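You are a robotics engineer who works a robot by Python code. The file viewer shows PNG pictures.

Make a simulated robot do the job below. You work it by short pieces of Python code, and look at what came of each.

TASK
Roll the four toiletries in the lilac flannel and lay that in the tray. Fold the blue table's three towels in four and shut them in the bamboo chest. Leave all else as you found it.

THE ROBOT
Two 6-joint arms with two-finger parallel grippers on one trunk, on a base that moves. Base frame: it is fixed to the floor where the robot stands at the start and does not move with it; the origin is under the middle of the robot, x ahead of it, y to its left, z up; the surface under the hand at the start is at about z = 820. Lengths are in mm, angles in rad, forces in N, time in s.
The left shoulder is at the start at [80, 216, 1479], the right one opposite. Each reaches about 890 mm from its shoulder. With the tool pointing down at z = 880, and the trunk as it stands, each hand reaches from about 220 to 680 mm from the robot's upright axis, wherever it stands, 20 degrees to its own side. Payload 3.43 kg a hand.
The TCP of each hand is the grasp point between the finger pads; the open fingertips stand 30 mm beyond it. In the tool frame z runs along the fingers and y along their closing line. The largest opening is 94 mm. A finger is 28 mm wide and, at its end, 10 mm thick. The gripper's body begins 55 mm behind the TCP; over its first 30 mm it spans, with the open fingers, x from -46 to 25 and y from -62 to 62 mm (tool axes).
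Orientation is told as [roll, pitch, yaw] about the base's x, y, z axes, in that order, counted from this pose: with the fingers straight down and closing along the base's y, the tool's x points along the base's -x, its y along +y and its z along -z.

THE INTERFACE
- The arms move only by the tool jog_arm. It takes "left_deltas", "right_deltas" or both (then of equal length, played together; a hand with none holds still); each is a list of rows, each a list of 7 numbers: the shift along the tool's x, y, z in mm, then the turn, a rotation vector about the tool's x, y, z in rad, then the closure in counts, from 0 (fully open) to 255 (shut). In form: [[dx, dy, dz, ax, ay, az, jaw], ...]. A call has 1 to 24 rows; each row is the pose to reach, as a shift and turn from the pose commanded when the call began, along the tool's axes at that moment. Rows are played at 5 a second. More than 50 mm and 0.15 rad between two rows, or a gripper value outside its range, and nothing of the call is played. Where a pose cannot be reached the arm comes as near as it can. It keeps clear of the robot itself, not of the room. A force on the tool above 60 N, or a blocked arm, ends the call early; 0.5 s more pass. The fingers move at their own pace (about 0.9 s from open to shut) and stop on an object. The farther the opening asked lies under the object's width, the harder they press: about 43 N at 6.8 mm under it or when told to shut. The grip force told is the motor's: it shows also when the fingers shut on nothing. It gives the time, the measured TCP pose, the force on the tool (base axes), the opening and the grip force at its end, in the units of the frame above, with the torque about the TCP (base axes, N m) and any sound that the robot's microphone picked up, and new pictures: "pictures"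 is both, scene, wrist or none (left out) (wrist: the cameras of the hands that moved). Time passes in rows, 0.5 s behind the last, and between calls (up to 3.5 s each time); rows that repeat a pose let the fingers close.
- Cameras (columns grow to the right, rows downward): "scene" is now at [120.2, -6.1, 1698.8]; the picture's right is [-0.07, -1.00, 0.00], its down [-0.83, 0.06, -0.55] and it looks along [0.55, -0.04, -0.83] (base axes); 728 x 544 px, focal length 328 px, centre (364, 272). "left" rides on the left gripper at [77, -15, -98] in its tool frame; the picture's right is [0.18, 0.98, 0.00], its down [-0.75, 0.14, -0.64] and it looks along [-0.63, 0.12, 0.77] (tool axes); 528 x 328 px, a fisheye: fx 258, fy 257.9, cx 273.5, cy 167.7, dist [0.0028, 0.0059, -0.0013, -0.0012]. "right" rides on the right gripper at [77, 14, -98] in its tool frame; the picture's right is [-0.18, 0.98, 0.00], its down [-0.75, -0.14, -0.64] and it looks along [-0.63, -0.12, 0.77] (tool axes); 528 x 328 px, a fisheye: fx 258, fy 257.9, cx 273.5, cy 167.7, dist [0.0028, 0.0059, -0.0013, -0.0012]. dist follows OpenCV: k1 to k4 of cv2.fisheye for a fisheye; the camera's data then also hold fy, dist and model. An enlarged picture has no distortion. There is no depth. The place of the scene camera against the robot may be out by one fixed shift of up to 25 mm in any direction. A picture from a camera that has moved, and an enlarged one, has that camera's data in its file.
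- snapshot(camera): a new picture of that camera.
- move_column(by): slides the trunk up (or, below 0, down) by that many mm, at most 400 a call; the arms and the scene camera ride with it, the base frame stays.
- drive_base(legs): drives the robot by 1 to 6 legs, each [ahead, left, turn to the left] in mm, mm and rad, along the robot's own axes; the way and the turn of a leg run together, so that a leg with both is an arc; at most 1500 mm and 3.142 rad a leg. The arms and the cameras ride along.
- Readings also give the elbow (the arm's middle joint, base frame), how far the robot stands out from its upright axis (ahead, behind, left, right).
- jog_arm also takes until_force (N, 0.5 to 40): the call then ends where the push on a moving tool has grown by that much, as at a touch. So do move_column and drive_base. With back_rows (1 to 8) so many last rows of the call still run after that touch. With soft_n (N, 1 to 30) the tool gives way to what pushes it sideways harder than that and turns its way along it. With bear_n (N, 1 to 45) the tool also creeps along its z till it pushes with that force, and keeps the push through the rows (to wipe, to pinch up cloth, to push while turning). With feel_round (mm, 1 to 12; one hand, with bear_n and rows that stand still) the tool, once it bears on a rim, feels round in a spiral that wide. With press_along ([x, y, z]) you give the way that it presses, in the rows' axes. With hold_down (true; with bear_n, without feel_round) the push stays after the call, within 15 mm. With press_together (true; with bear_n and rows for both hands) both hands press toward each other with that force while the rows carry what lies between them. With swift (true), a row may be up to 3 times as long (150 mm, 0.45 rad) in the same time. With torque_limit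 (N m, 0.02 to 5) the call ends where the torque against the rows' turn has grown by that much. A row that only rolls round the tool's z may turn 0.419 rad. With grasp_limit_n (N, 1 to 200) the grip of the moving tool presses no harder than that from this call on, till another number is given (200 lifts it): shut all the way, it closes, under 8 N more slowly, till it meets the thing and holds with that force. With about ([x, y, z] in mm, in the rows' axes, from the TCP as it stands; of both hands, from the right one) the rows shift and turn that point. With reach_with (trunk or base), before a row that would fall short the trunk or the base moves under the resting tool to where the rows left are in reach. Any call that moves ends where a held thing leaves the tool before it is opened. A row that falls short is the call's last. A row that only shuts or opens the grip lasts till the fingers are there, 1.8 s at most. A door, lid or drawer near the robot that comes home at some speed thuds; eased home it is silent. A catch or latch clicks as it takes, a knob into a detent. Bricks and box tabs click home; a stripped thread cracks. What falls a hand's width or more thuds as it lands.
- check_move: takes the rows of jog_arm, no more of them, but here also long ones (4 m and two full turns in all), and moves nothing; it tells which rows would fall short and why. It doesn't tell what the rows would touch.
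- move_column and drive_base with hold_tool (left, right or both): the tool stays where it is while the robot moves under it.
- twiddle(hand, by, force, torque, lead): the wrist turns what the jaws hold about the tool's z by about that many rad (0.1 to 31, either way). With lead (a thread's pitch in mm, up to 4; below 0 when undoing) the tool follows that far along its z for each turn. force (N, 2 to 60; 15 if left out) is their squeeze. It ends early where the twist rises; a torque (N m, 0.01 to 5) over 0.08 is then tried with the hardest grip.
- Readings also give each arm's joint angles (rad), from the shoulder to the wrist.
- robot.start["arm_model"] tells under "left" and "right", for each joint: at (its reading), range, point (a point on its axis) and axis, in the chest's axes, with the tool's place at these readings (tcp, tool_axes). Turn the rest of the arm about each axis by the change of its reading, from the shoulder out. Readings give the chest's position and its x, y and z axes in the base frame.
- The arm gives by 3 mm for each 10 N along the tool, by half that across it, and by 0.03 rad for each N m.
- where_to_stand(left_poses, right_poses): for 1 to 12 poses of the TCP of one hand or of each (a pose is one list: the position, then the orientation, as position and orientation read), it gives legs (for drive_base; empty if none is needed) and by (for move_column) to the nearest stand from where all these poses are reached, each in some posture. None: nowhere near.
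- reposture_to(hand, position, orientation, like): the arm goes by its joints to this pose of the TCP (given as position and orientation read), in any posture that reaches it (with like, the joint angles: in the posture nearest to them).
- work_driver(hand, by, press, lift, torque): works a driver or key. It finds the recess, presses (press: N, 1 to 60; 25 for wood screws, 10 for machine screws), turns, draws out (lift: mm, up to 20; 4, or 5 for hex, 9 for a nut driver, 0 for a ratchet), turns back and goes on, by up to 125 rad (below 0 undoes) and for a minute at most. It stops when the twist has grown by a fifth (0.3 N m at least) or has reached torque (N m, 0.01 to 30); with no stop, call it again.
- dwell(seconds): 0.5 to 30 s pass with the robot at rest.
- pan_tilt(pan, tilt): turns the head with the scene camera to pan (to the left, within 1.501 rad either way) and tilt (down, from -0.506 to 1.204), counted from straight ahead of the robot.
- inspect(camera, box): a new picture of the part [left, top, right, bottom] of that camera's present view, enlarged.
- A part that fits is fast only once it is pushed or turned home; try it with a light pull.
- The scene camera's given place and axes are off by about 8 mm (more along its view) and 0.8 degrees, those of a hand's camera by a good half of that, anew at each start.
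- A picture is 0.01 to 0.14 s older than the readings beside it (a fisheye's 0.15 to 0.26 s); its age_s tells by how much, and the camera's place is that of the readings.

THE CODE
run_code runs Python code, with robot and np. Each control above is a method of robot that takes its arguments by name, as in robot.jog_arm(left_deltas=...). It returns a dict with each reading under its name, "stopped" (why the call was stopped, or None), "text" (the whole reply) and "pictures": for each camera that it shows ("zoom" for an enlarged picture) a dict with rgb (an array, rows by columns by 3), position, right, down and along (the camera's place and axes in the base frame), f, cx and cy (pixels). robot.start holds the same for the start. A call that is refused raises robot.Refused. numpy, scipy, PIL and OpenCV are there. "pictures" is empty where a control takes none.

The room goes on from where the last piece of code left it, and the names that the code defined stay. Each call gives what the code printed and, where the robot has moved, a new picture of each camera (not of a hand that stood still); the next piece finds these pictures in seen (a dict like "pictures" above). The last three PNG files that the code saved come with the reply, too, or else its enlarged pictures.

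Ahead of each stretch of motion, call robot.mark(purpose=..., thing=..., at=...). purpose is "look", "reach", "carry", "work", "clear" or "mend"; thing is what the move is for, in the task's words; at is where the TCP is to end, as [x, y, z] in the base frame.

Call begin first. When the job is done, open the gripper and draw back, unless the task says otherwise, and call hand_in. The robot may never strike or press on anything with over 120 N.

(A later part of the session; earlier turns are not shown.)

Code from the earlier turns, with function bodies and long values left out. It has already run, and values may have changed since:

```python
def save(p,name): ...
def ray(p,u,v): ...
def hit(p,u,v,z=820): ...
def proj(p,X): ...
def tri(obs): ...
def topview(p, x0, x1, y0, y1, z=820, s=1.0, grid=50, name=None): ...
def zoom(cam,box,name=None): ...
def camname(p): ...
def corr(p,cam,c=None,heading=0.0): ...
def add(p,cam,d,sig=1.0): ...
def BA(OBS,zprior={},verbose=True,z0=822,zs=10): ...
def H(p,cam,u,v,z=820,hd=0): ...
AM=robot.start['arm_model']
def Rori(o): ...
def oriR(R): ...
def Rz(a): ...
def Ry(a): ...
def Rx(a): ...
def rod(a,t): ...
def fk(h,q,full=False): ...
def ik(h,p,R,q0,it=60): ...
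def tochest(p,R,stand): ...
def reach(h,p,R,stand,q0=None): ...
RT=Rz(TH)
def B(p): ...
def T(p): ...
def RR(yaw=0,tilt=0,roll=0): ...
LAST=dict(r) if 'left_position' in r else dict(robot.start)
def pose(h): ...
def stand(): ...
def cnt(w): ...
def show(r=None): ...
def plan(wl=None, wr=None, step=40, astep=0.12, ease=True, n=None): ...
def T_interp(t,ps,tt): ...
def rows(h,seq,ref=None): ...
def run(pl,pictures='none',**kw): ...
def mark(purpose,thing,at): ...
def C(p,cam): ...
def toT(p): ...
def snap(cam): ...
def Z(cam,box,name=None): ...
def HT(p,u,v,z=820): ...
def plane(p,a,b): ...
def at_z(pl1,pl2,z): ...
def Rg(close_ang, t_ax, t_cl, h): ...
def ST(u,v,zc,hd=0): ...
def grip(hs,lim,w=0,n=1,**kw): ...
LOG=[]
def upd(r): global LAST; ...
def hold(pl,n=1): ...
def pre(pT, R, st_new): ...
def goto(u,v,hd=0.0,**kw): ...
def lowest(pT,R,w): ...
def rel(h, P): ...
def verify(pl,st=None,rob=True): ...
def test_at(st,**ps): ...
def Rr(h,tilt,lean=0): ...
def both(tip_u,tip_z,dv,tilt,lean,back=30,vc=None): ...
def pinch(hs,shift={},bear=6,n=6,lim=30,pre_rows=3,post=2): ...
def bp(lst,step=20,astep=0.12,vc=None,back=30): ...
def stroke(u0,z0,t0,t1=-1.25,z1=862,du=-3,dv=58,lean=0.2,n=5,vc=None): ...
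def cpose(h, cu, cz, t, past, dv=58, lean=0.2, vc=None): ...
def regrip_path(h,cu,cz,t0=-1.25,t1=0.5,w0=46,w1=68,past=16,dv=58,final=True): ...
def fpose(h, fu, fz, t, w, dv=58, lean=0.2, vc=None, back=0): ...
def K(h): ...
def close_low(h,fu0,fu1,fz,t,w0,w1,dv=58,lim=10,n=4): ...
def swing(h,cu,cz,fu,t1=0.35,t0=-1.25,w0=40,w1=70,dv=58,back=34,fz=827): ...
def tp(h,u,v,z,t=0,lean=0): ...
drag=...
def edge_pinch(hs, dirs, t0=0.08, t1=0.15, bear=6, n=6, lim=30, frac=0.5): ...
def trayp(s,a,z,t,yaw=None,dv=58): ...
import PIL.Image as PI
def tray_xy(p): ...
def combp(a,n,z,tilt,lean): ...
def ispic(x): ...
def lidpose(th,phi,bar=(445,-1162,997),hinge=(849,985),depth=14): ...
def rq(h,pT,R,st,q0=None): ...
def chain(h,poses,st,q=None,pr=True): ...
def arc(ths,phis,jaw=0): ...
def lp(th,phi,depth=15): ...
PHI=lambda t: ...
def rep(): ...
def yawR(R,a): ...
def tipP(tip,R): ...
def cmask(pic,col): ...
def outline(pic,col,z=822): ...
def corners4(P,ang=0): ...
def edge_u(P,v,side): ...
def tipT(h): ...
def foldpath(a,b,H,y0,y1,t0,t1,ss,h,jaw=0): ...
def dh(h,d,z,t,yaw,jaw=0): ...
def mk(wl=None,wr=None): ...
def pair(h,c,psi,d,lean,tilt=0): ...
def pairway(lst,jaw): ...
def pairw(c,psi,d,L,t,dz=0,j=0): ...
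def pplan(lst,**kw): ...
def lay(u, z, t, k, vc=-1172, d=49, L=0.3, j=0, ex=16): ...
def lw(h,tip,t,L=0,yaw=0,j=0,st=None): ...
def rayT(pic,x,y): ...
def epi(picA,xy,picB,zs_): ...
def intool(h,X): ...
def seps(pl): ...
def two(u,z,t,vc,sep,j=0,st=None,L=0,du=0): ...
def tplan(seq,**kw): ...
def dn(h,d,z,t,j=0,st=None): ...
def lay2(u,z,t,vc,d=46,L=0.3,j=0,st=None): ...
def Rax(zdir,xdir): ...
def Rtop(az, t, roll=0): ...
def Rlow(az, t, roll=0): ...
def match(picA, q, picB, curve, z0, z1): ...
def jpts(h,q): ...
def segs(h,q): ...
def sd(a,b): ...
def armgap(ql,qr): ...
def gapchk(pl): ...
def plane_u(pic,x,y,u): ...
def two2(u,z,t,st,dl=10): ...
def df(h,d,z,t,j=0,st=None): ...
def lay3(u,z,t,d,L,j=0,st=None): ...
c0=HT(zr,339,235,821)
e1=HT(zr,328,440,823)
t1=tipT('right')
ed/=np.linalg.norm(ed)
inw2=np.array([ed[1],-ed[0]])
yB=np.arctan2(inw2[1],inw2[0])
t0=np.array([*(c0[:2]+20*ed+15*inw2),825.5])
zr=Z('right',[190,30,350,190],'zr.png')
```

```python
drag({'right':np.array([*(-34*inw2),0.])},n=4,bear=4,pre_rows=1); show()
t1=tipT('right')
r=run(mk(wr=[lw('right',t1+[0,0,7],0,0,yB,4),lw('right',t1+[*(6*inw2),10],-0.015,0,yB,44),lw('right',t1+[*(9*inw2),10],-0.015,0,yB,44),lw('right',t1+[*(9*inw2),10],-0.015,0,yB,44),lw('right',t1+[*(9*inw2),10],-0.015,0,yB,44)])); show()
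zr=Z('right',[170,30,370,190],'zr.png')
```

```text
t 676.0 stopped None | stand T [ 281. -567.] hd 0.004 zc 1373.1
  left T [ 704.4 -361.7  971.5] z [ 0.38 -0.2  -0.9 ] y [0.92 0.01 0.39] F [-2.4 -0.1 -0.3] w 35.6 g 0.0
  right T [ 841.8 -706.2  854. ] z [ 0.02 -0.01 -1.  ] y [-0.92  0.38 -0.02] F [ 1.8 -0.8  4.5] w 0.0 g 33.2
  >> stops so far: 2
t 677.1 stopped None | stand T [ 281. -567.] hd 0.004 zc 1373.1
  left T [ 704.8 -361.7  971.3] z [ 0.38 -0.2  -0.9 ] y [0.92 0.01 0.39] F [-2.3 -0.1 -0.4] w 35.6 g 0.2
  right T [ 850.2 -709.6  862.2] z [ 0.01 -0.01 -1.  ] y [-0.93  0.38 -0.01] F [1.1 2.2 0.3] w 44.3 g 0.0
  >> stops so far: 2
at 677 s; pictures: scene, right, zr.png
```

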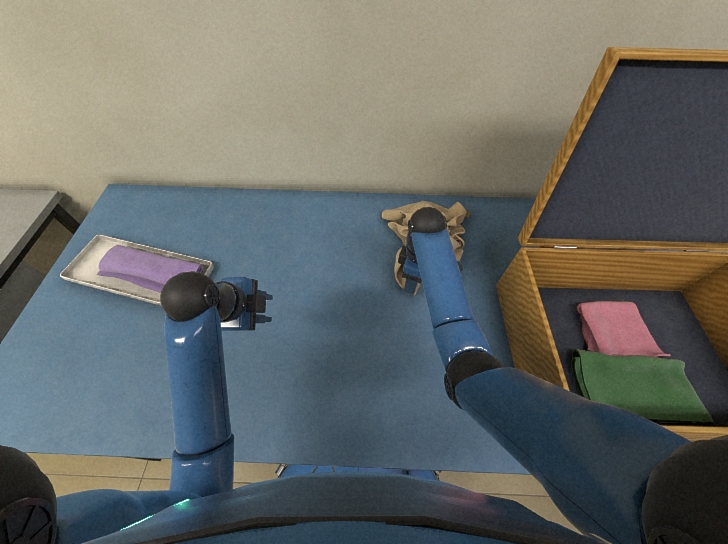

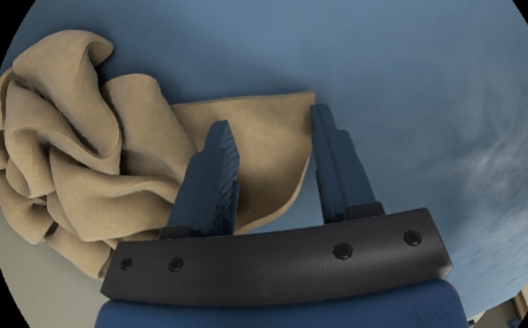

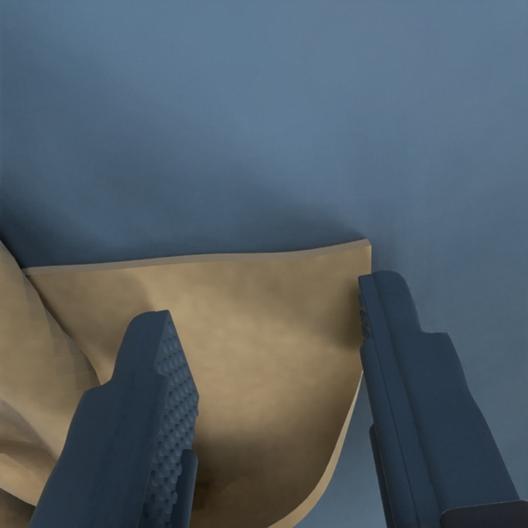

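```python
c0=HT(zr,369,240,821); e1=HT(zr,360,375,823); o1=HT(zr,100,265,822); t1=tipT('right')
ed=(e1-c0)[:2]; ed/=np.linalg.norm(ed); inw2=np.array([ed[1],-ed[0]]); yB2=np.arctan2(inw2[1],inw2[0])
print(np.round(c0,1),np.round(e1,1),np.round(o1,1),'along',(t1-c0)[:2]@ed,'in',(t1-c0)[:2]@inw2,yB2)
yB3=max(yB2,yB-0.25)
t0=np.array([*(c0[:2]+22*ed+24*inw2),825.5])
r=run(mk(wr=[lw('right',(t0+t1)/2+[0,0,3],-0.015,0,(yB+yB3)/2,44),lw('right',t0+[0,0,4],-0.015,0,yB3,44),lw('right',t0,-0.015,0,yB3,44)]))
pinch(['right'],bear=9,n=7,pre_rows=3); show()
zr=Z('right',[190,30,350,190],'zr.png')
```

```text
[ 820.4 -714.7  821. ] [ 840.5 -681.   823. ] [ 880.4 -745.8  822. ] along 19.647113662768938 in 23.315523505152573 -0.5377971286594267
t 683.4 stopped None | stand T [ 281. -567.] hd 0.004 zc 1373.1
  left T [ 703.9 -361.4  971.6] z [ 0.38 -0.2  -0.9 ] y [0.92 0.01 0.39] F [-2.7 -0.2 -0.7] w 35.6 g 0.1
  right T [ 852.3 -707.7  853.8] z [ 0.03 -0.   -1.  ] y [-0.86  0.51 -0.02] F [1.2 2.6 8.6] w 3.7 g 23.5
  >> stops so far: 2
at 683 s; pictures: scene, right, zr.png
```

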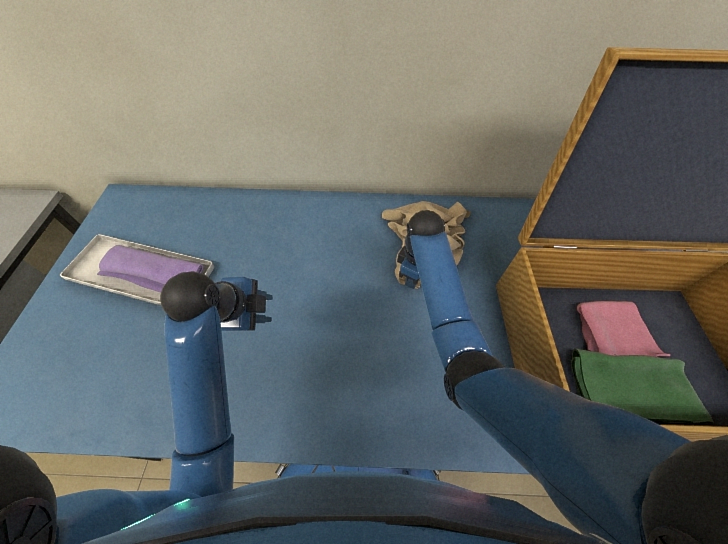

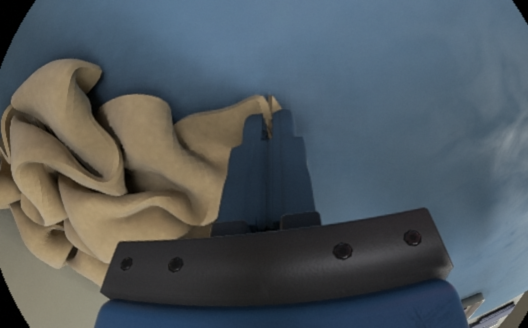

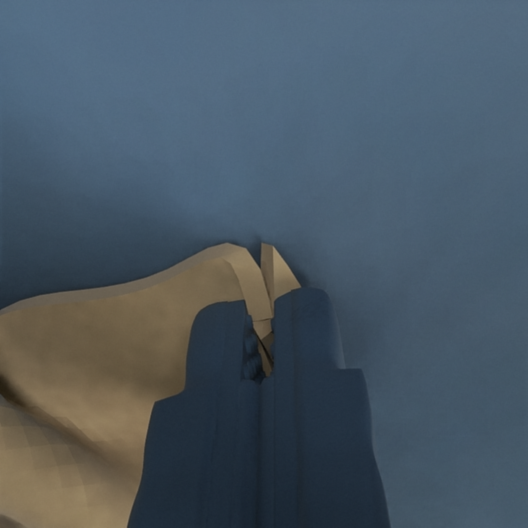

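```python
mark('work','beige towel',[790,-625,1460])
r=robot.move_column(by=126); upd(r)
pl=plan(wr=[lw('right',[880,-700,1060],-0.2,0,-0.35),lw('right',[880,-675,1220],-0.6,0,-0.05),lw('right',[850,-640,1360],-1.0,0,0.35),lw('right',[815,-605,1470],-1.22,0,0.7)],step=40,astep=0.13)
if verify(pl):
    r=run(hold(pl,3)); show()
s=snap('scene'); PI.fromarray(s['rgb']).resize((1456,1088),PI.LANCZOS).save('s.png')
```

```text
right 16 rows; margin 0.08 maxjump 0.15 bad [] q [-0.12  0.65  0.    2.49  0.58 -1.92 -1.57]
t 689.4 stopped None | stand T [ 281. -567.] hd 0.004 zc 1499.4
  left T [ 704.8 -361.1 1096.8] z [ 0.38 -0.2  -0.9 ] y [0.92 0.01 0.38] F [-2.3  1.5 -3. ] w 35.6 g 0.1
  right T [ 796.  -623.4 1480.5] z [ 0.71  0.61 -0.35] y [-0.27 -0.22 -0.94] F [-0.6  1.  -4.3] w 3.1 g 23.8
  >> stops so far: 2
at 689 s; pictures: scene, right, left, s.png
```

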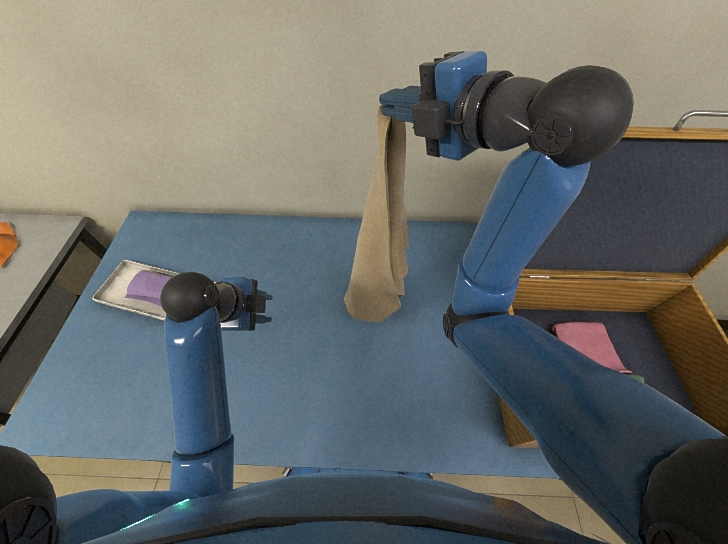

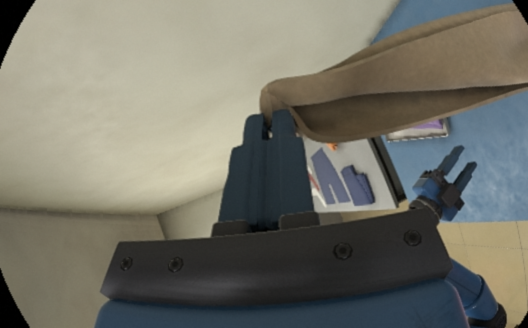

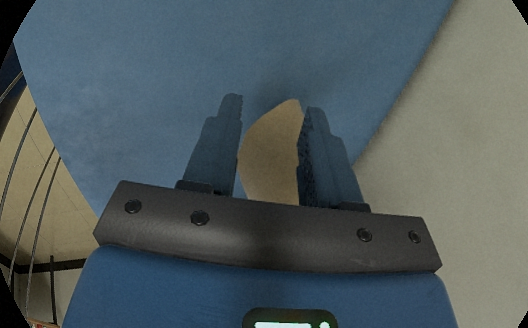

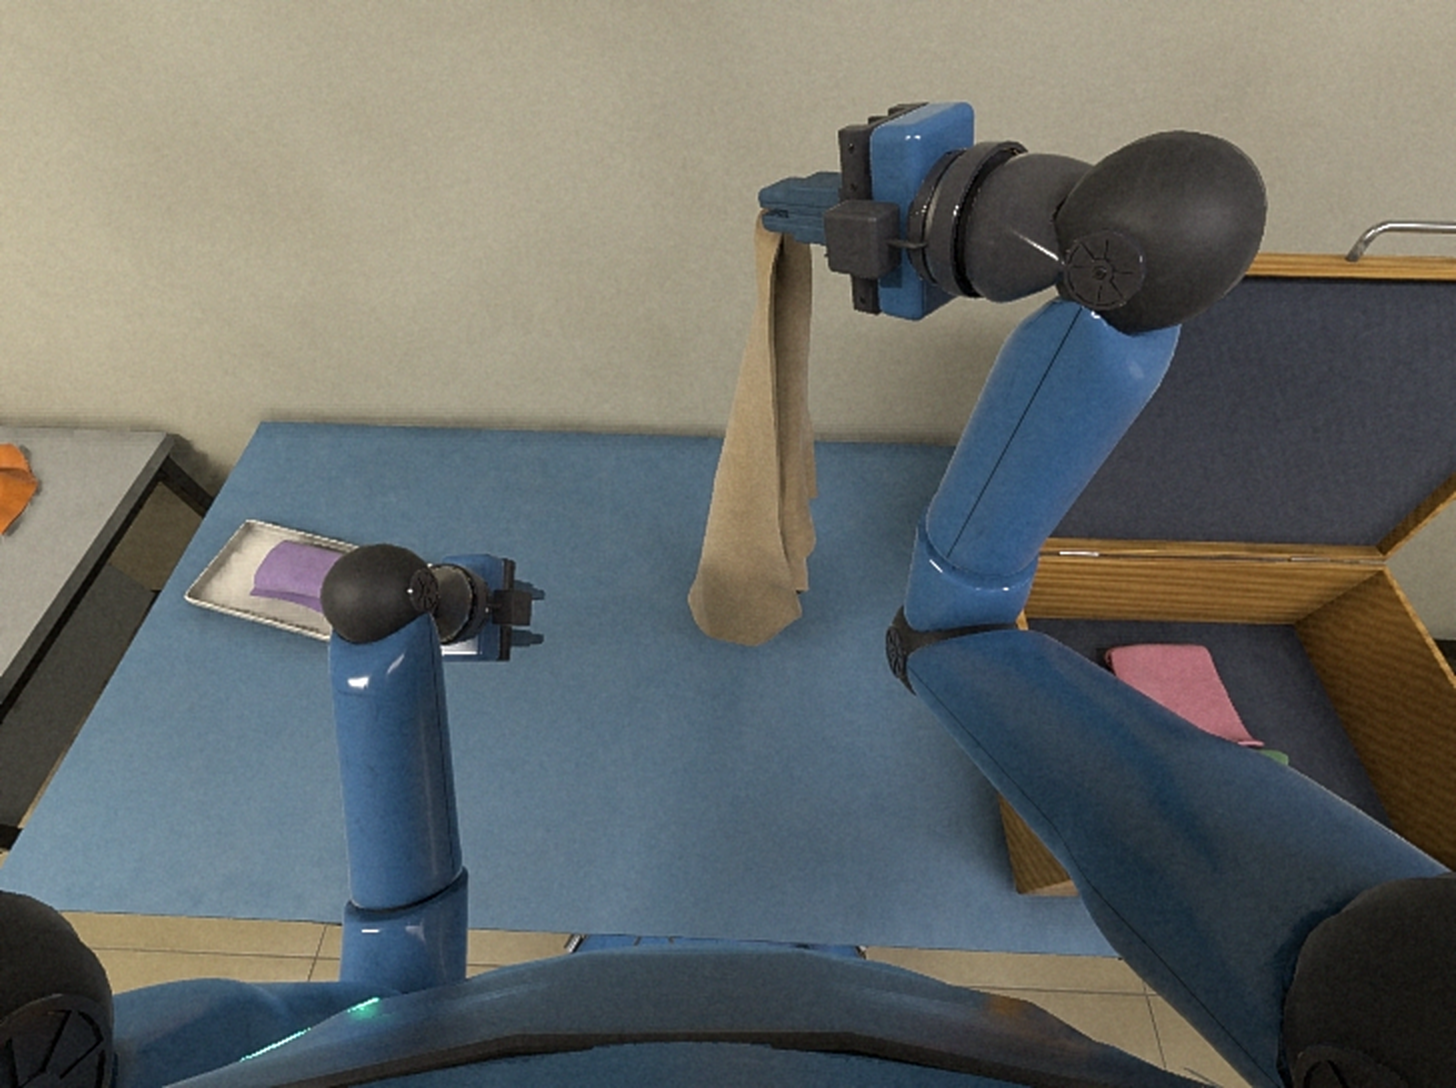

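```python
import inspect as _i
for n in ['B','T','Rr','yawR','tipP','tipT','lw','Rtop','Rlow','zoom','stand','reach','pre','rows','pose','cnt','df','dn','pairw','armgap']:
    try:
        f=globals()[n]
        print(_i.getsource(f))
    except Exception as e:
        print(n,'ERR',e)
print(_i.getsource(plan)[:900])
show()
S=snap('scene'); Lc=snap('left'); Rc=snap('right')
from PIL import Image
def sv(p,name,k=1):
    im=Image.fromarray(p['rgb']); im.resize((im.width*k,im.height*k),Image.LANCZOS).save(name)
sv(S,'s.png',2); sv(Lc,'l.png',2); sv(Rc,'r.png',2)
```

```text
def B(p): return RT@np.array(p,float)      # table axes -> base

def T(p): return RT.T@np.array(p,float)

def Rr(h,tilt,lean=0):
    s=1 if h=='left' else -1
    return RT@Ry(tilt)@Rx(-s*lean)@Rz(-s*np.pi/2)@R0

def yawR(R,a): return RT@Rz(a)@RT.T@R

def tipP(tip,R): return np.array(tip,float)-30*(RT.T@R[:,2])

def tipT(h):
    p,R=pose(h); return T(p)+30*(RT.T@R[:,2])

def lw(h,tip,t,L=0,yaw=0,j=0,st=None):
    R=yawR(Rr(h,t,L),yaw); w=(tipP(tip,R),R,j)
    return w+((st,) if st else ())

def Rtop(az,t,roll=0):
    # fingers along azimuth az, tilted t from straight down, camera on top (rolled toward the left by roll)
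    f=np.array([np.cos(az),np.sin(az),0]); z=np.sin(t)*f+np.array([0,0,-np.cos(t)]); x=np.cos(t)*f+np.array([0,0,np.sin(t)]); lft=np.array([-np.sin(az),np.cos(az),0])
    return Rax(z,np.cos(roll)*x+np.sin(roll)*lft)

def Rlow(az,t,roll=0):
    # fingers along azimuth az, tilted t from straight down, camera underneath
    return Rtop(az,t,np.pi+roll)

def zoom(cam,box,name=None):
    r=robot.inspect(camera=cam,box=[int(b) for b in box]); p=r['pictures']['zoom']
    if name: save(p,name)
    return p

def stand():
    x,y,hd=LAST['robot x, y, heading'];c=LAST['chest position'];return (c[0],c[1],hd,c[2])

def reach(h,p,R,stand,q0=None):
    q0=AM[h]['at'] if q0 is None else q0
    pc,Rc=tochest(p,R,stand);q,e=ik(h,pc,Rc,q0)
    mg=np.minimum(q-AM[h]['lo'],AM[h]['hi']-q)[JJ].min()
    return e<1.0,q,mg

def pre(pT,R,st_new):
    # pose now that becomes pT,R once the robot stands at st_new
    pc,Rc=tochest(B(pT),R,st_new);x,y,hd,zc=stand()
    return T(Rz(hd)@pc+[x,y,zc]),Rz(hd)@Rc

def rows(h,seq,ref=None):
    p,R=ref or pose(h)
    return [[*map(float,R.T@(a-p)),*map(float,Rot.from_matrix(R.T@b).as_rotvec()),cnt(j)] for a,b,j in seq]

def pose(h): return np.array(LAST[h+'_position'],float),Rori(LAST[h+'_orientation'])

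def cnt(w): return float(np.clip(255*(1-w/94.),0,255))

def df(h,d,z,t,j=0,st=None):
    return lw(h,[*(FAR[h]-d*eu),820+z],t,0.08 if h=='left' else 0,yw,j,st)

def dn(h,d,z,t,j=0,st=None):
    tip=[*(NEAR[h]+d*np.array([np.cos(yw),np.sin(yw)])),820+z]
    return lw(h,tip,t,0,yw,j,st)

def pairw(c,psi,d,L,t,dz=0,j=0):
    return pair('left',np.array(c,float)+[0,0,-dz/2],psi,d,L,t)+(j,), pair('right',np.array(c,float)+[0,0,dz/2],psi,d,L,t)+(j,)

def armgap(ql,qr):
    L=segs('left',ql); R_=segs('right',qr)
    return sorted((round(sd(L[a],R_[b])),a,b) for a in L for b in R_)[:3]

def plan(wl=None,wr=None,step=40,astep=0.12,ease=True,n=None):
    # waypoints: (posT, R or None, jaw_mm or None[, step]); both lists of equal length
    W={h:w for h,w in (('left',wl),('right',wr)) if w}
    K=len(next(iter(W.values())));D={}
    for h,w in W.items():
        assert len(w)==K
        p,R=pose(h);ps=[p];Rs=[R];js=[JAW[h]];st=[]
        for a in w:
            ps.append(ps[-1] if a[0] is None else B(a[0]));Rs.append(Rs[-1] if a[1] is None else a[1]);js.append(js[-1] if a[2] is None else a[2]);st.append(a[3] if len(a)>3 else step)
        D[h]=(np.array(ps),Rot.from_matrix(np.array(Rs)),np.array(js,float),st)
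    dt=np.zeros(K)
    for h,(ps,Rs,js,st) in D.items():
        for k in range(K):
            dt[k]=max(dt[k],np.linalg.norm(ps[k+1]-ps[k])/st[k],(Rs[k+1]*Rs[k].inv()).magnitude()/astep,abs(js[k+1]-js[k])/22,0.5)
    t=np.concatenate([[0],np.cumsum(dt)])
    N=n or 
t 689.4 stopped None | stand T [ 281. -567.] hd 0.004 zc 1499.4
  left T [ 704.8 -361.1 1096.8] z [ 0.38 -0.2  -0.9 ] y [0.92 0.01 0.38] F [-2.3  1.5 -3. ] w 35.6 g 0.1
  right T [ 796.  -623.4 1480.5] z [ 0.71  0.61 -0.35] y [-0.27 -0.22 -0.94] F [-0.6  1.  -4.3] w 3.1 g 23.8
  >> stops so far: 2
at 693 s; pictures: s.png, l.png, r.png
```

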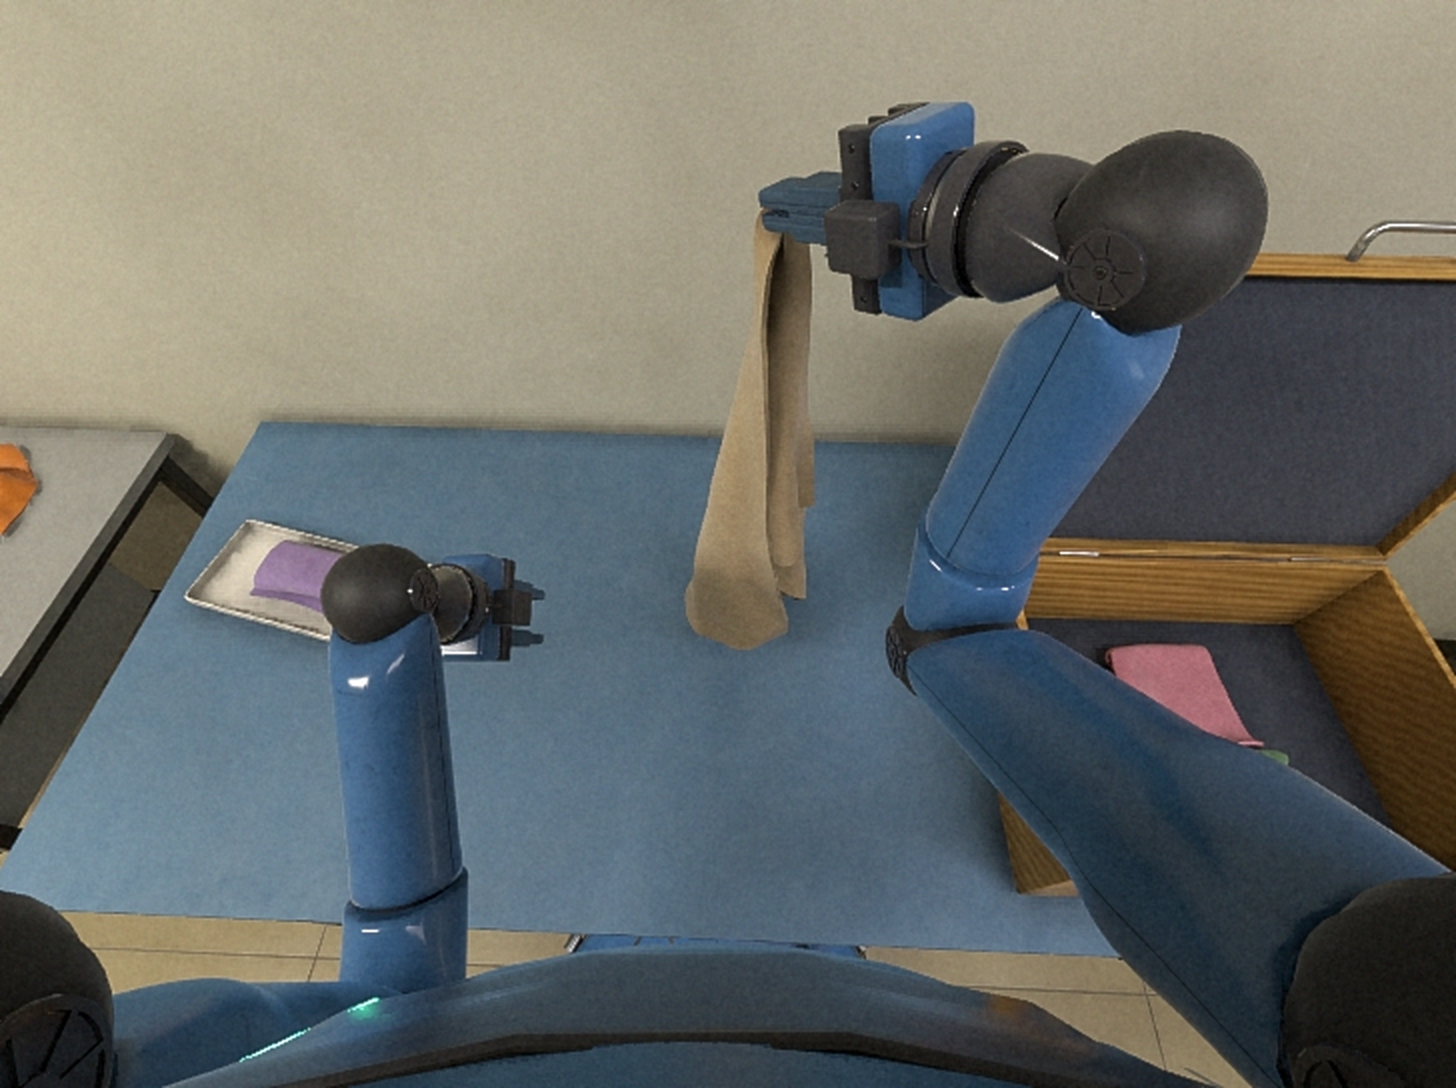

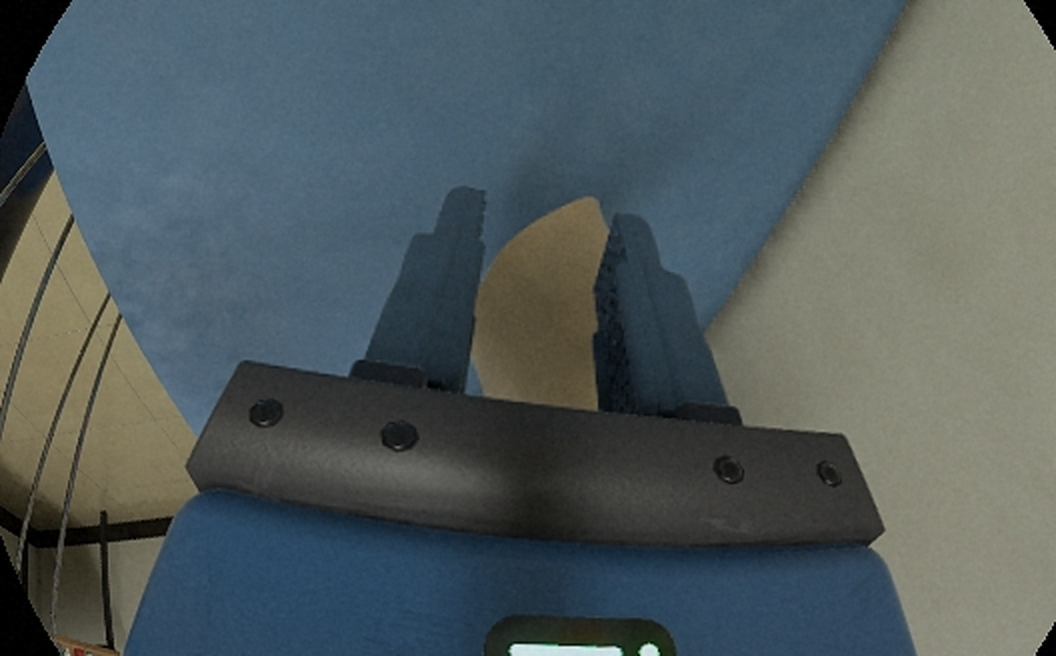

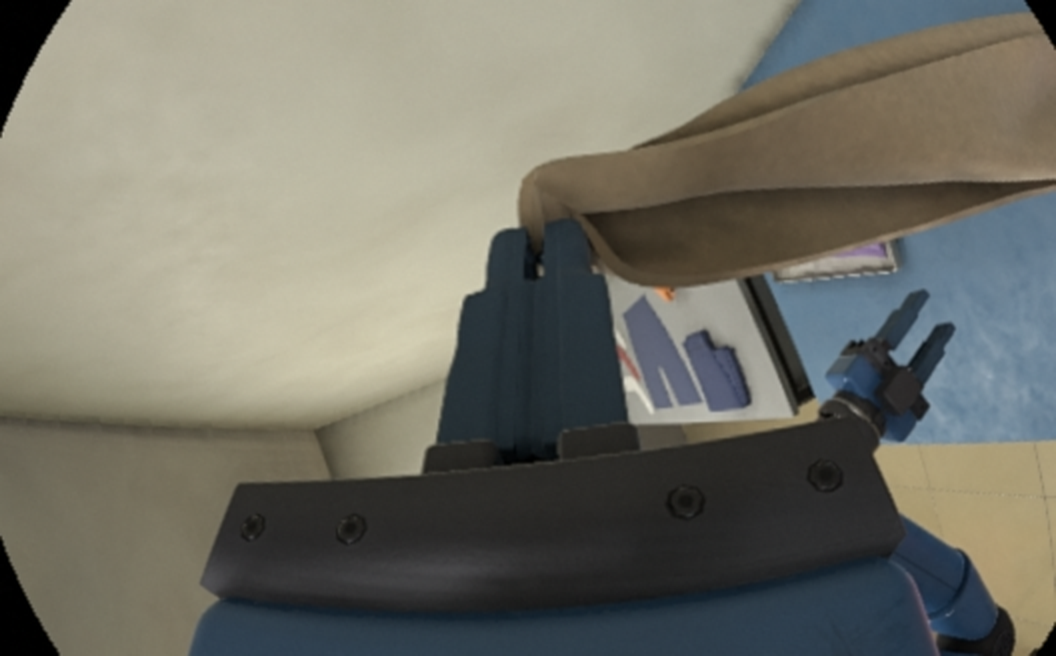

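```python
Z1=Z('scene',[310,200,450,335],'z1.png'); Z2=Z('scene',[330,85,450,215],'z2.png'); Z3=Z('left',[200,70,340,210],'z3.png')
print(Z1['rgb'].shape,Z1['position'],Z1['f'])
print(HT(Lc,298,99,820),HT(Lc,298,99,860),HT(S,370,324,820),HT(S,370,324,860))
```

```text
(544, 728, 3) [ 396.56655202 -575.64940881 1708.50615261] 1320.3
[ 900.3 -554.   820. ] [ 872.6 -520.9  860. ] [ 791.3 -600.   820. ] [ 773.6 -598.9  860. ]
at 696 s; pictures: z1.png, z2.png, z3.png
```

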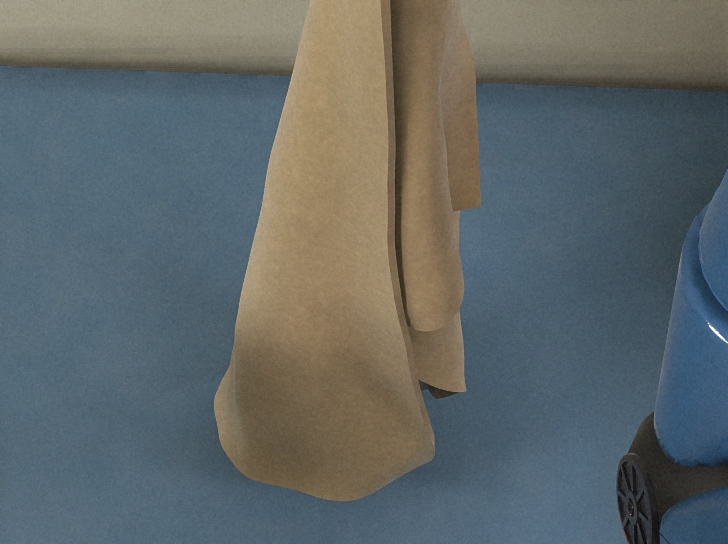

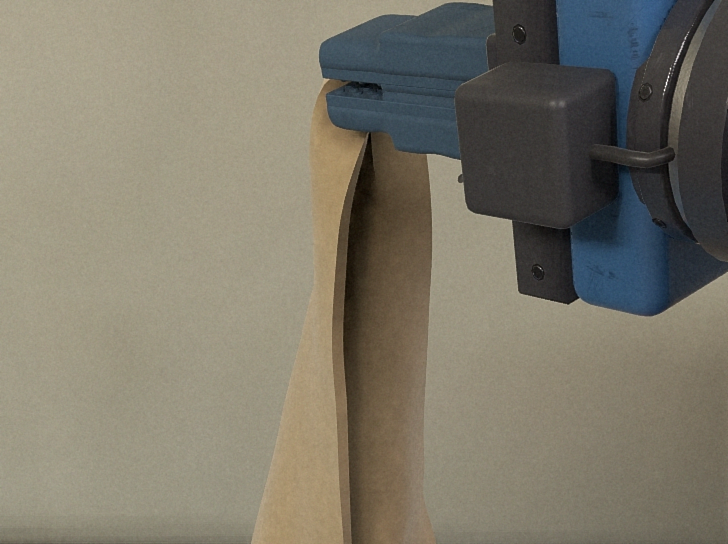

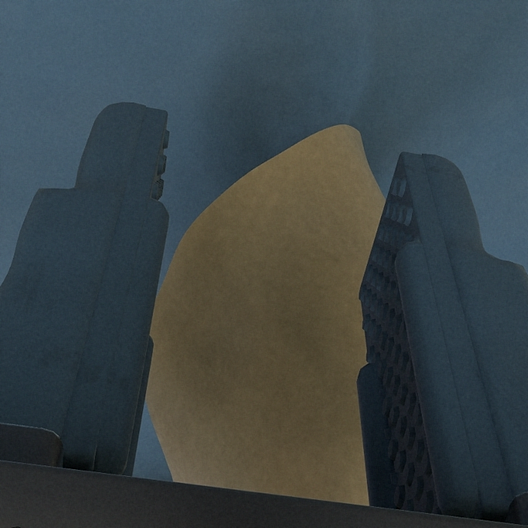

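```python
print([np.round(LAST[h+'_joint angles'],2) for h in ('left','right')])
for h in ('left','right'): print(h,np.round(AM[h]['lo'],2),np.round(AM[h]['hi'],2))
for u in (740,770,800,830): print(u,np.round(plane_u(Z1,435,458,u)),np.round(plane_u(Z1,340,500,u)),np.round(plane_u(Z1,482,207,u+50)),np.round(plane_u(Z1,215,400,u+50)))
# hem of the near panel, seen by left cam and scene
hemS=[(215,400),(219,440),(240,472),(290,488),(340,500),(365,497),(400,476),(435,458)]
for q in [(345,125),(300,143),(245,177),(190,228),(160,290),(150,340),(148,400)]:
    print(q,match(Z3,q,Z1,hemS,825,1100))
st=stand()
for tz in (1470,1550):
  for t in (-1.22,-0.8,-0.4,0):
    for (u,v) in ((815,-605),(740,-640),(700,-560)):
        q=np.array(LAST['right_joint angles']); out=[]
        for yw_ in np.arange(0.7,-2.3,-0.2):
            w=lw('right',[u,v,tz],t,0,yw_); ok,q,m=reach('right',B(w[0]),w[1],st,q)
            if not ok: 
                if out: break
                continue
            out.append((round(yw_,1),round(m,2)))
        print(tz,t,u,v,out[:1],out[-3:])
```

```text
[array([ 0.11, -0.14,  0.  ,  2.31,  0.24, -1.78, -1.61]), array([-0.12,  0.65,  0.  ,  2.48,  0.58, -1.92, -1.57])]
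left [-1.87 -1.15  0.    0.03 -2.86 -2.01 -3.  ] [1.87 2.16 0.   2.57 2.86 2.01 3.  ]
right [-1.87 -1.15  0.    0.03 -2.86 -2.01 -3.  ] [1.87 2.16 0.   2.57 2.86 2.01 3.  ]
740 [ 740. -661.  998.] [ 740. -607.  935.] [ 790. -669. 1180.] [ 790. -528.  974.]
770 [ 770. -669.  935.] [ 770. -610.  868.] [ 820. -677. 1140.] [ 820. -524.  917.]
800 [ 800. -676.  873.] [ 800. -613.  800.] [ 850. -684. 1099.] [ 850. -520.  861.]
830 [ 830. -684.  811.] [ 830. -615.  733.] [ 880. -691. 1059.] [ 880. -517.  805.]
(345, 125) (array([ 860.1, -518.8,  861.5]), np.float64(12.2))
(300, 143) (array([ 835., -522.,  868.]), np.float64(0.6))
(245, 177) (array([ 804.6, -528.2,  880.5]), np.float64(0.4))
(190, 228) (array([ 778. , -546.2,  890.5]), np.float64(0.2))
(160, 290) (array([ 764.5, -575.3,  899. ]), np.float64(0.2))
(150, 340) (array([ 768.8, -631.1,  883.5]), np.float64(0.1))
(148, 400) (array([ 738.1, -558.6,  969.5]), np.float64(0.2))
1470 -1.22 815 -605 [(np.float64(0.7), np.float64(0.08))] [(np.float64(-0.5), np.float64(0.16)), (np.float64(-0.7), np.float64(0.12)), (np.float64(-0.9), np.float64(0.05))]
1470 -1.22 740 -640 [(np.float64(-0.3), np.float64(0.01))] [(np.float64(-0.5), np.float64(0.1)), (np.float64(-0.7), np.float64(0.08)), (np.float64(-0.9), np.float64(0.03))]
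1470 -1.22 700 -560 [(np.float64(-0.1), np.float64(0.03))] [(np.float64(-0.3), np.float64(0.1)), (np.float64(-0.5), np.float64(0.08)), (np.float64(-0.7), np.float64(0.02))]
1470 -0.8 815 -605 [] []
1470 -0.8 740 -640 [] []
1470 -0.8 700 -560 [] []
1470 -0.4 815 -605 [] []
1470 -0.4 740 -640 [] []
1470 -0.4 700 -560 [] []
1470 0 815 -605 [] []
1470 0 740 -640 [] []
1470 0 700 -560 [] []
1550 -1.22 815 -605 [(np.float64(-0.1), np.float64(0.0))] [(np.float64(-0.5), np.float64(0.11)), (np.float64(-0.7), np.float64(0.1)), (np.float64(-0.9), np.float64(0.05))]
1550 -1.22 740 -640 [(np.float64(-0.3), np.float64(0.0))] [(np.float64(-0.5), np.float64(0.07)), (np.float64(-0.7), np.float64(0.08)), (np.float64(-0.9), np.float64(0.06))]
1550 -1.22 700 -560 [(np.float64(-0.1), np.float64(0.01))] [(np.float64(-0.3), np.float64(0.07)), (np.float64(-0.5), np.float64(0.08)), (np.float64(-0.7), np.float64(0.05))]
1550 -0.8 815 -605 [] []
1550 -0.8 740 -640 [] []
1550 -0.8 700 -560 [] []
1550 -0.4 815 -605 [] []
1550 -0.4 740 -640 [] []
1550 -0.4 700 -560 [] []
1550 0 815 -605 [] []
1550 0 740 -640 [] []
1550 0 700 -560 [] []
at 696 s; pictures: none, as the robot has not moved
```

```python
Z4=Z('right',[240,65,340,165],'z1.png'); Z5=Z('scene',[370,88,420,138],'z2.png')
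Z6=Z('scene',[375,215,425,305],'z3.png')
print(len(LOG))
for r in LOG[-75:]:
    s='%6.1f '%r['t']+str(np.round(T([*r['robot x, y, heading'][:2],0])[:2]))+' zc%d '%r['chest position'][2]
    for h in ('left','right'):
        R_=RT.T@Rori(r[h+'_orientation']); s+=' | '+str(np.round(T(r[h+'_position'])+30*R_[:,2]))+str(np.round(R_[:,2],2))+' w%.0f'%r[h+'_width']
    print(s)
```

```text
[ 0.09  0.95 -0.3 ] w46
 477.0 [ 197. -564.] zc1499  | [ 700. -517. 1400.][ 0.57 -0.72 -0.41] w2 | [ 653. -598. 1165.][ 0.02  0.96 -0.27] w31
 479.0 [ 197. -564.] zc1499  | [ 700. -516. 1400.][ 0.57 -0.72 -0.41] w2 | [ 658. -555. 1153.][ 0.02  0.96 -0.27] w28
 481.2 [ 197. -564.] zc1499  | [ 700. -516. 1400.][ 0.57 -0.72 -0.41] w2 | [ 658. -555. 1153.][ 0.02  0.96 -0.27] w3
 487.9 [ 197. -564.] zc1499  | [ 780. -432. 1170.][ 0.52 -0.   -0.85] w2 | [ 780. -689. 1169.][ 0.52  0.   -0.85] w3
 493.2 [ 197. -564.] zc1499  | [ 774. -425.  925.][ 0.12 -0.   -0.99] w2 | [ 776. -694.  925.][ 0.12  0.   -0.99] w3
 496.4 [ 197. -564.] zc1499  | [ 636. -416.  845.][ 0.47 -0.02 -0.88] w2 | [ 601. -685.  843.][ 0.48 -0.02 -0.88] w3
 500.9 [ 197. -564.] zc1499  | [ 649. -416.  842.][ 0.57 -0.03 -0.82] w2 | [ 593. -682.  841.][ 0.52 -0.03 -0.85] w3
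 503.0 [ 197. -564.] zc1499  | [ 595. -413.  865.][ 0.2  -0.02 -0.98] w22 | [ 593. -682.  841.][ 0.52 -0.03 -0.85] w3
 504.7 [ 197. -564.] zc1499  | [ 596. -413.  865.][ 0.2  -0.02 -0.98] w22 | [ 568. -681.  868.][ 0.34 -0.02 -0.94] w24
 507.0 [ 197. -564.] zc1389  | [ 596. -413.  866.][ 0.2  -0.02 -0.98] w22 | [ 568. -681.  868.][ 0.35 -0.02 -0.94] w24
 510.6 [ 197. -564.] zc1389  | [ 705. -551.  853.][-0.28 -0.01 -0.96] w72 | [ 596. -558.  854.][ 0.27  0.   -0.96] w72
 513.1 [ 195. -494.] zc1389  | [ 706. -552.  853.][-0.28 -0.01 -0.96] w72 | [ 597. -559.  853.][ 0.27  0.   -0.96] w72
 515.0 [ 195. -494.] zc1389  | [ 702. -559.  849.][-0.29  0.03 -0.96] w72 | [ 604. -552.  848.][ 0.29 -0.02 -0.96] w72
 516.7 [ 195. -494.] zc1389  | [ 702. -559.  833.][-0.29  0.02 -0.96] w72 | [ 607. -549.  833.][ 0.3  -0.03 -0.95] w72
 528.6 [ 195. -494.] zc1389  | [ 700. -560.  830.][-0.29  0.02 -0.96] w10 | [ 610. -549.  830.][ 0.3  -0.03 -0.95] w10
 530.5 [ 195. -494.] zc1499  | [ 701. -559.  936.][-0.29  0.02 -0.96] w10 | [ 610. -550.  937.][ 0.3  -0.03 -0.95] w9
 534.5 [ 195. -494.] zc1499  | [ 674. -507. 1152.][ 0.55 -0.29 -0.78] w9 | [ 674. -603. 1151.][ 0.55  0.3  -0.78] w8
 537.0 [ 195. -494.] zc1499  | [ 675. -508. 1150.][ 0.55 -0.3  -0.78] w9 | [ 675. -602. 1150.][ 0.56  0.29 -0.78] w8
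 540.6 [  245. -1085.] zc1499  | [  726. -1098.  1149.][ 0.56 -0.29 -0.78] w9 | [  726. -1191.  1150.][ 0.55  0.3  -0.78] w8
 546.0 [  244. -1084.] zc1499  | [  754. -1135.   855.][-0.04 -0.29 -0.96] w9 | [  754. -1227.   854.][-0.03  0.3  -0.95] w8
 548.9 [  244. -1084.] zc1499  | [  746. -1137.   963.][ 0.15 -0.3  -0.94] w44 | [  746. -1229.   964.][ 0.14  0.29 -0.95] w44
 552.8 [  244. -1084.] zc1499  | [  741. -1009.  1075.][ 0.61 -0.22 -0.76] w35 | [  680. -1290.  1075.][ 0.42  0.3  -0.86] w41
 557.6 [ 241. -334.] zc1499  | [ 735. -250. 1075.][ 0.61 -0.21 -0.77] w35 | [ 679. -532. 1075.][ 0.41  0.3  -0.86] w41
 559.1 [ 241. -334.] zc1429  | [ 736. -249. 1005.][ 0.61 -0.21 -0.76] w35 | [ 680. -530. 1005.][ 0.41  0.3  -0.86] w41
 561.1 [ 241. -334.] zc1429  | [ 889. -302.  901.][ 0.7  -0.26 -0.66] w32 | [ 679. -530. 1005.][ 0.41  0.3  -0.86] w41
 563.0 [ 241. -334.] zc1429  | [ 953. -330.  832.][ 0.56 -0.04 -0.82] w25 | [ 679. -530. 1005.][ 0.41  0.3  -0.86] w41
 564.1 [ 241. -334.] zc1429  | [ 953. -331.  832.][ 0.56 -0.04 -0.83] w3 | [ 679. -530. 1005.][ 0.41  0.3  -0.86] w41
 565.5 [ 241. -334.] zc1499  | [ 953. -330.  902.][ 0.56 -0.04 -0.83] w3 | [ 679. -531. 1074.][ 0.41  0.3  -0.86] w41
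 569.6 [ 241. -334.] zc1499  | [ 764. -295. 1410.][ 0.7  -0.59 -0.41] w3 | [ 679. -531. 1074.][ 0.41  0.3  -0.86] w41
 576.7 [ 241. -334.] zc1499  | [ 764. -295. 1410.][ 0.7  -0.59 -0.41] w3 | [ 656. -380. 1160.][ 0.68  0.7  -0.22] w35
 582.1 [ 241. -334.] zc1499  | [ 897. -390. 1425.][ 0.92 -0.16 -0.35] w3 | [ 778. -393. 1174.][ 0.98 -0.1  -0.19] w35
 585.1 [ 241. -334.] zc1499  | [ 898. -390. 1424.][ 0.92 -0.16 -0.35] w3 | [ 779. -393. 1174.][ 0.98 -0.1  -0.2 ] w35
 591.8 [ 241. -334.] zc1499  | [ 897. -390. 1424.][ 0.92 -0.16 -0.35] w3 | [ 869. -394. 1176.][ 0.99  0.08 -0.14] w29
 593.9 [ 241. -334.] zc1499  | [ 898. -390. 1424.][ 0.92 -0.16 -0.35] w3 | [ 869. -394. 1176.][ 0.99  0.08 -0.14] w3
 597.9 [ 241. -334.] zc1499  | [ 850. -236. 1370.][ 0.86 -0.11 -0.5 ] w3 | [ 850. -495. 1371.][ 0.86  0.01 -0.5 ] w3
 604.6 [ 241. -334.] zc1499  | [ 543. -236. 1010.][ 0.21 -0.08 -0.98] w3 | [ 545. -493. 1018.][ 0.2  -0.   -0.98] w3
 608.0 [ 241. -334.] zc1499  | [ 716. -239.  910.][ 0.15 -0.07 -0.99] w3 | [ 734. -495.  918.][ 0.16  0.01 -0.99] w3
 610.1 [ 241. -334.] zc1384  | [ 716. -239.  911.][ 0.15 -0.07 -0.99] w3 | [ 734. -495.  918.][ 0.16  0.01 -0.99] w3
 612.3 [ 241. -334.] zc1384  | [ 808. -234.  842.][-0.11 -0.09 -0.99] w3 | [ 831. -491.  842.][-0.12 -0.01 -0.99] w3
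 614.8 [ 241. -334.] zc1384  | [ 837. -233.  871.][-0.05 -0.08 -1.  ] w30 | [ 853. -490.  871.][-0.06 -0.01 -1.  ] w30
 619.2 [ 241. -334.] zc1384  | [ 822. -349.  832.][-0.12 -0.   -0.99] w72 | [ 638. -354.  831.][ 0.12  0.01 -0.99] w72
 628.3 [ 241. -334.] zc1384  | [ 821. -350.  829.][-0.11 -0.01 -0.99] w12 | [ 638. -354.  829.][ 0.13  0.01 -0.99] w10
 630.2 [ 241. -334.] zc1497  | [ 821. -349.  938.][-0.12 -0.01 -0.99] w10 | [ 639. -355.  939.][ 0.12  0.01 -0.99] w10
 634.3 [ 241. -334.] zc1497  | [ 717. -289. 1151.][ 0.56 -0.12 -0.82] w10 | [ 717. -472. 1151.][ 0.56  0.12 -0.82] w9
 640.6 [  164. -1126.] zc1497  | [  641. -1088.  1151.][ 0.56 -0.13 -0.82] w10 | [  637. -1271.  1151.][ 0.57  0.11 -0.82] w9
 645.0 [  164. -1126.] zc1497  | [  609. -1089.   854.][-0.33 -0.12 -0.93] w10 | [  607. -1272.   854.][-0.33  0.13 -0.93] w9
 647.7 [  164. -1126.] zc1497  | [  627. -1087.   960.][-0.01 -0.11 -0.99] w36 | [  622. -1271.   960.][ 0.    0.12 -0.99] w36
 650.4 [  164. -1126.] zc1497  | [ 601. -929. 1069.][ 0.38 -0.2  -0.9 ] w36 | [  661. -1269.  1064.][ 0.34 -0.   -0.94] w26
 654.3 [ 281. -567.] zc1497  | [ 716. -366. 1069.][ 0.38 -0.2  -0.9 ] w36 | [ 777. -706. 1064.][ 0.34 -0.   -0.94] w26
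 656.4 [ 281. -567.] zc1373  | [ 716. -368.  945.][ 0.38 -0.2  -0.9 ] w36 | [ 777. -707.  940.][ 0.34 -0.   -0.94] w26
 658.5 [ 281. -567.] zc1373  | [ 716. -368.  944.][ 0.38 -0.2  -0.9 ] w36 | [ 907. -729.  864.][ 0.07 -0.03 -1.  ] w26
 659.8 [ 281. -567.] zc1373  | [ 716. -368.  944.][ 0.38 -0.2  -0.9 ] w36 | [ 885. -721.  826.][ 0. -0. -1.] w26
 661.4 [ 281. -567.] zc1373  | [ 716. -368.  944.][ 0.38 -0.2  -0.9 ] w36 | [ 857. -714.  824.][ 0.01 -0.   -1.  ] w26
 663.2 [ 281. -567.] zc1373  | [ 716. -368.  944.][ 0.38 -0.2  -0.9 ] w36 | [ 875. -718.  832.][ 0.05 -0.01 -1.  ] w26
 664.6 [ 281. -567.] zc1373  | [ 716. -368.  944.][ 0.38 -0.2  -0.9 ] w36 | [ 874. -720.  825.][ 0.06 -0.01 -1.  ] w22
 666.9 [ 281. -567.] zc1373  | [ 716. -368.  944.][ 0.38 -0.2  -0.9 ] w36 | [ 887. -722.  824.][ 0.12 -0.02 -0.99] w0
 667.8 [ 281. -567.] zc1373  | [ 715. -368.  944.][ 0.38 -0.2  -0.9 ] w36 | [ 887. -722.  824.][-0.03  0.   -1.  ] w0
 669.5 [ 281. -567.] zc1373  | [ 716. -367.  944.][ 0.38 -0.2  -0.9 ] w36 | [ 858. -716.  824.][-0.03  0.01 -1.  ] w0
 670.6 [ 281. -567.] zc1373  | [ 716. -368.  944.][ 0.38 -0.2  -0.9 ] w36 | [ 868. -718.  832.][ 0.03 -0.01 -1.  ] w25
 671.7 [ 281. -567.] zc1373  | [ 716. -368.  944.][ 0.38 -0.2  -0.9 ] w36 | [ 872. -720.  826.][ 0.01 -0.01 -1.  ] w25
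 674.1 [ 281. -567.] zc1373  | [ 716. -368.  944.][ 0.38 -0.2  -0.9 ] w36 | [ 873. -719.  824.][ 0.02 -0.01 -1.  ] w4
 676.0 [ 281. -567.] zc1373  | [ 716. -368.  944.][ 0.38 -0.2  -0.9 ] w36 | [ 843. -706.  824.][ 0.02 -0.01 -1.  ] w0
 677.1 [ 281. -567.] zc1373  | [ 716. -368.  944.][ 0.38 -0.2  -0.9 ] w36 | [ 850. -710.  832.][ 0.01 -0.01 -1.  ] w44
 678.0 [ 281. -567.] zc1373  | [ 716. -368.  944.][ 0.38 -0.2  -0.9 ] w36 | [ 852. -708.  826.][ 0.01 -0.01 -1.  ] w44
 683.4 [ 281. -567.] zc1373  | [ 715. -367.  944.][ 0.38 -0.2  -0.9 ] w36 | [ 853. -708.  824.][ 0.03 -0.   -1.  ] w4
 685.5 [ 281. -567.] zc1499  | [ 716. -367. 1069.][ 0.38 -0.2  -0.9 ] w36 | [ 852. -708.  945.][ 0.02 -0.01 -1.  ] w4
 689.4 [ 281. -567.] zc1499  | [ 716. -367. 1070.][ 0.38 -0.2  -0.9 ] w36 | [ 817. -605. 1470.][ 0.71  0.61 -0.35] w3
at 696 s; pictures: z1.png, z2.png, z3.png
```

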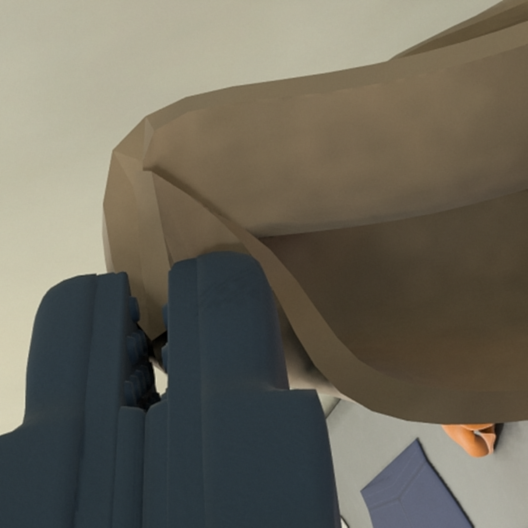

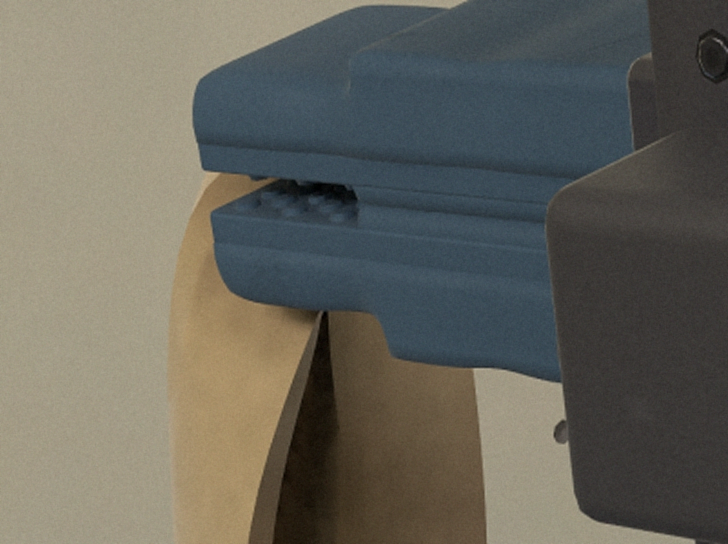

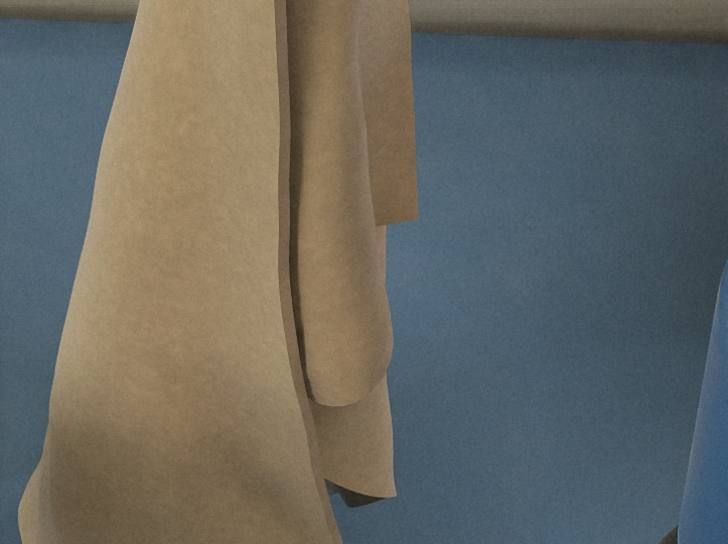

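```python
def rollR(R,a): return R@Rz(a)
Rt=rollR(yawR(Rr('right',-1.25,0),-0.1),1.3)
wr=[(tipP([870,-620,1530],Rt),Rt,0)]
Rl=Rlow(-0.65,1.3)
wl=[(tipP([680,-490,1165],Rl),Rl,32)]
pl=plan(wl=wl,wr=wr,step=30,astep=0.085)
print(verify(pl)); gapchk(pl)
st=stand()
for az in (-1.2,-0.8,-0.4,0,0.2):
    R_=Rlow(az,1.35); ok,q,m=reach('left',B(tipP([790,-600,1180],R_)),R_,st,np.array(LAST['left_joint angles'])); print(az,ok,np.round(q,2),round(m,2))
```

```text
left 22 rows; margin 0.12 maxjump 0.08 bad [] q [-0.02 -0.61  0.    2.44  0.89 -0.82 -0.89]
right 22 rows; margin 0.05 maxjump 0.07 bad [] q [-0.57  0.85  0.    2.27 -0.67 -1.87 -0.26]
True
arm gap (21, [(213, 'hand', 'fore'), (213, 'hand', 'upper'), (297, 'fore', 'fore')]) end (213, 'hand', 'fore')
-1.2 True [-0.11  0.02  0.    1.97  1.16 -1.25 -1.04] 0.6
-0.8 True [-0.31 -0.16  0.    2.15  0.7  -0.8  -0.65] 0.41
-0.4 True [-0.63 -0.2   0.    2.18 -0.36 -0.68  0.34] 0.38
0 True [-0.9  -0.06  0.    2.05 -1.04 -1.08  0.94] 0.51
0.2 True [-0.97  0.05  0.    1.93 -1.19 -1.3   1.06] 0.63
at 696 s; pictures: scene
```

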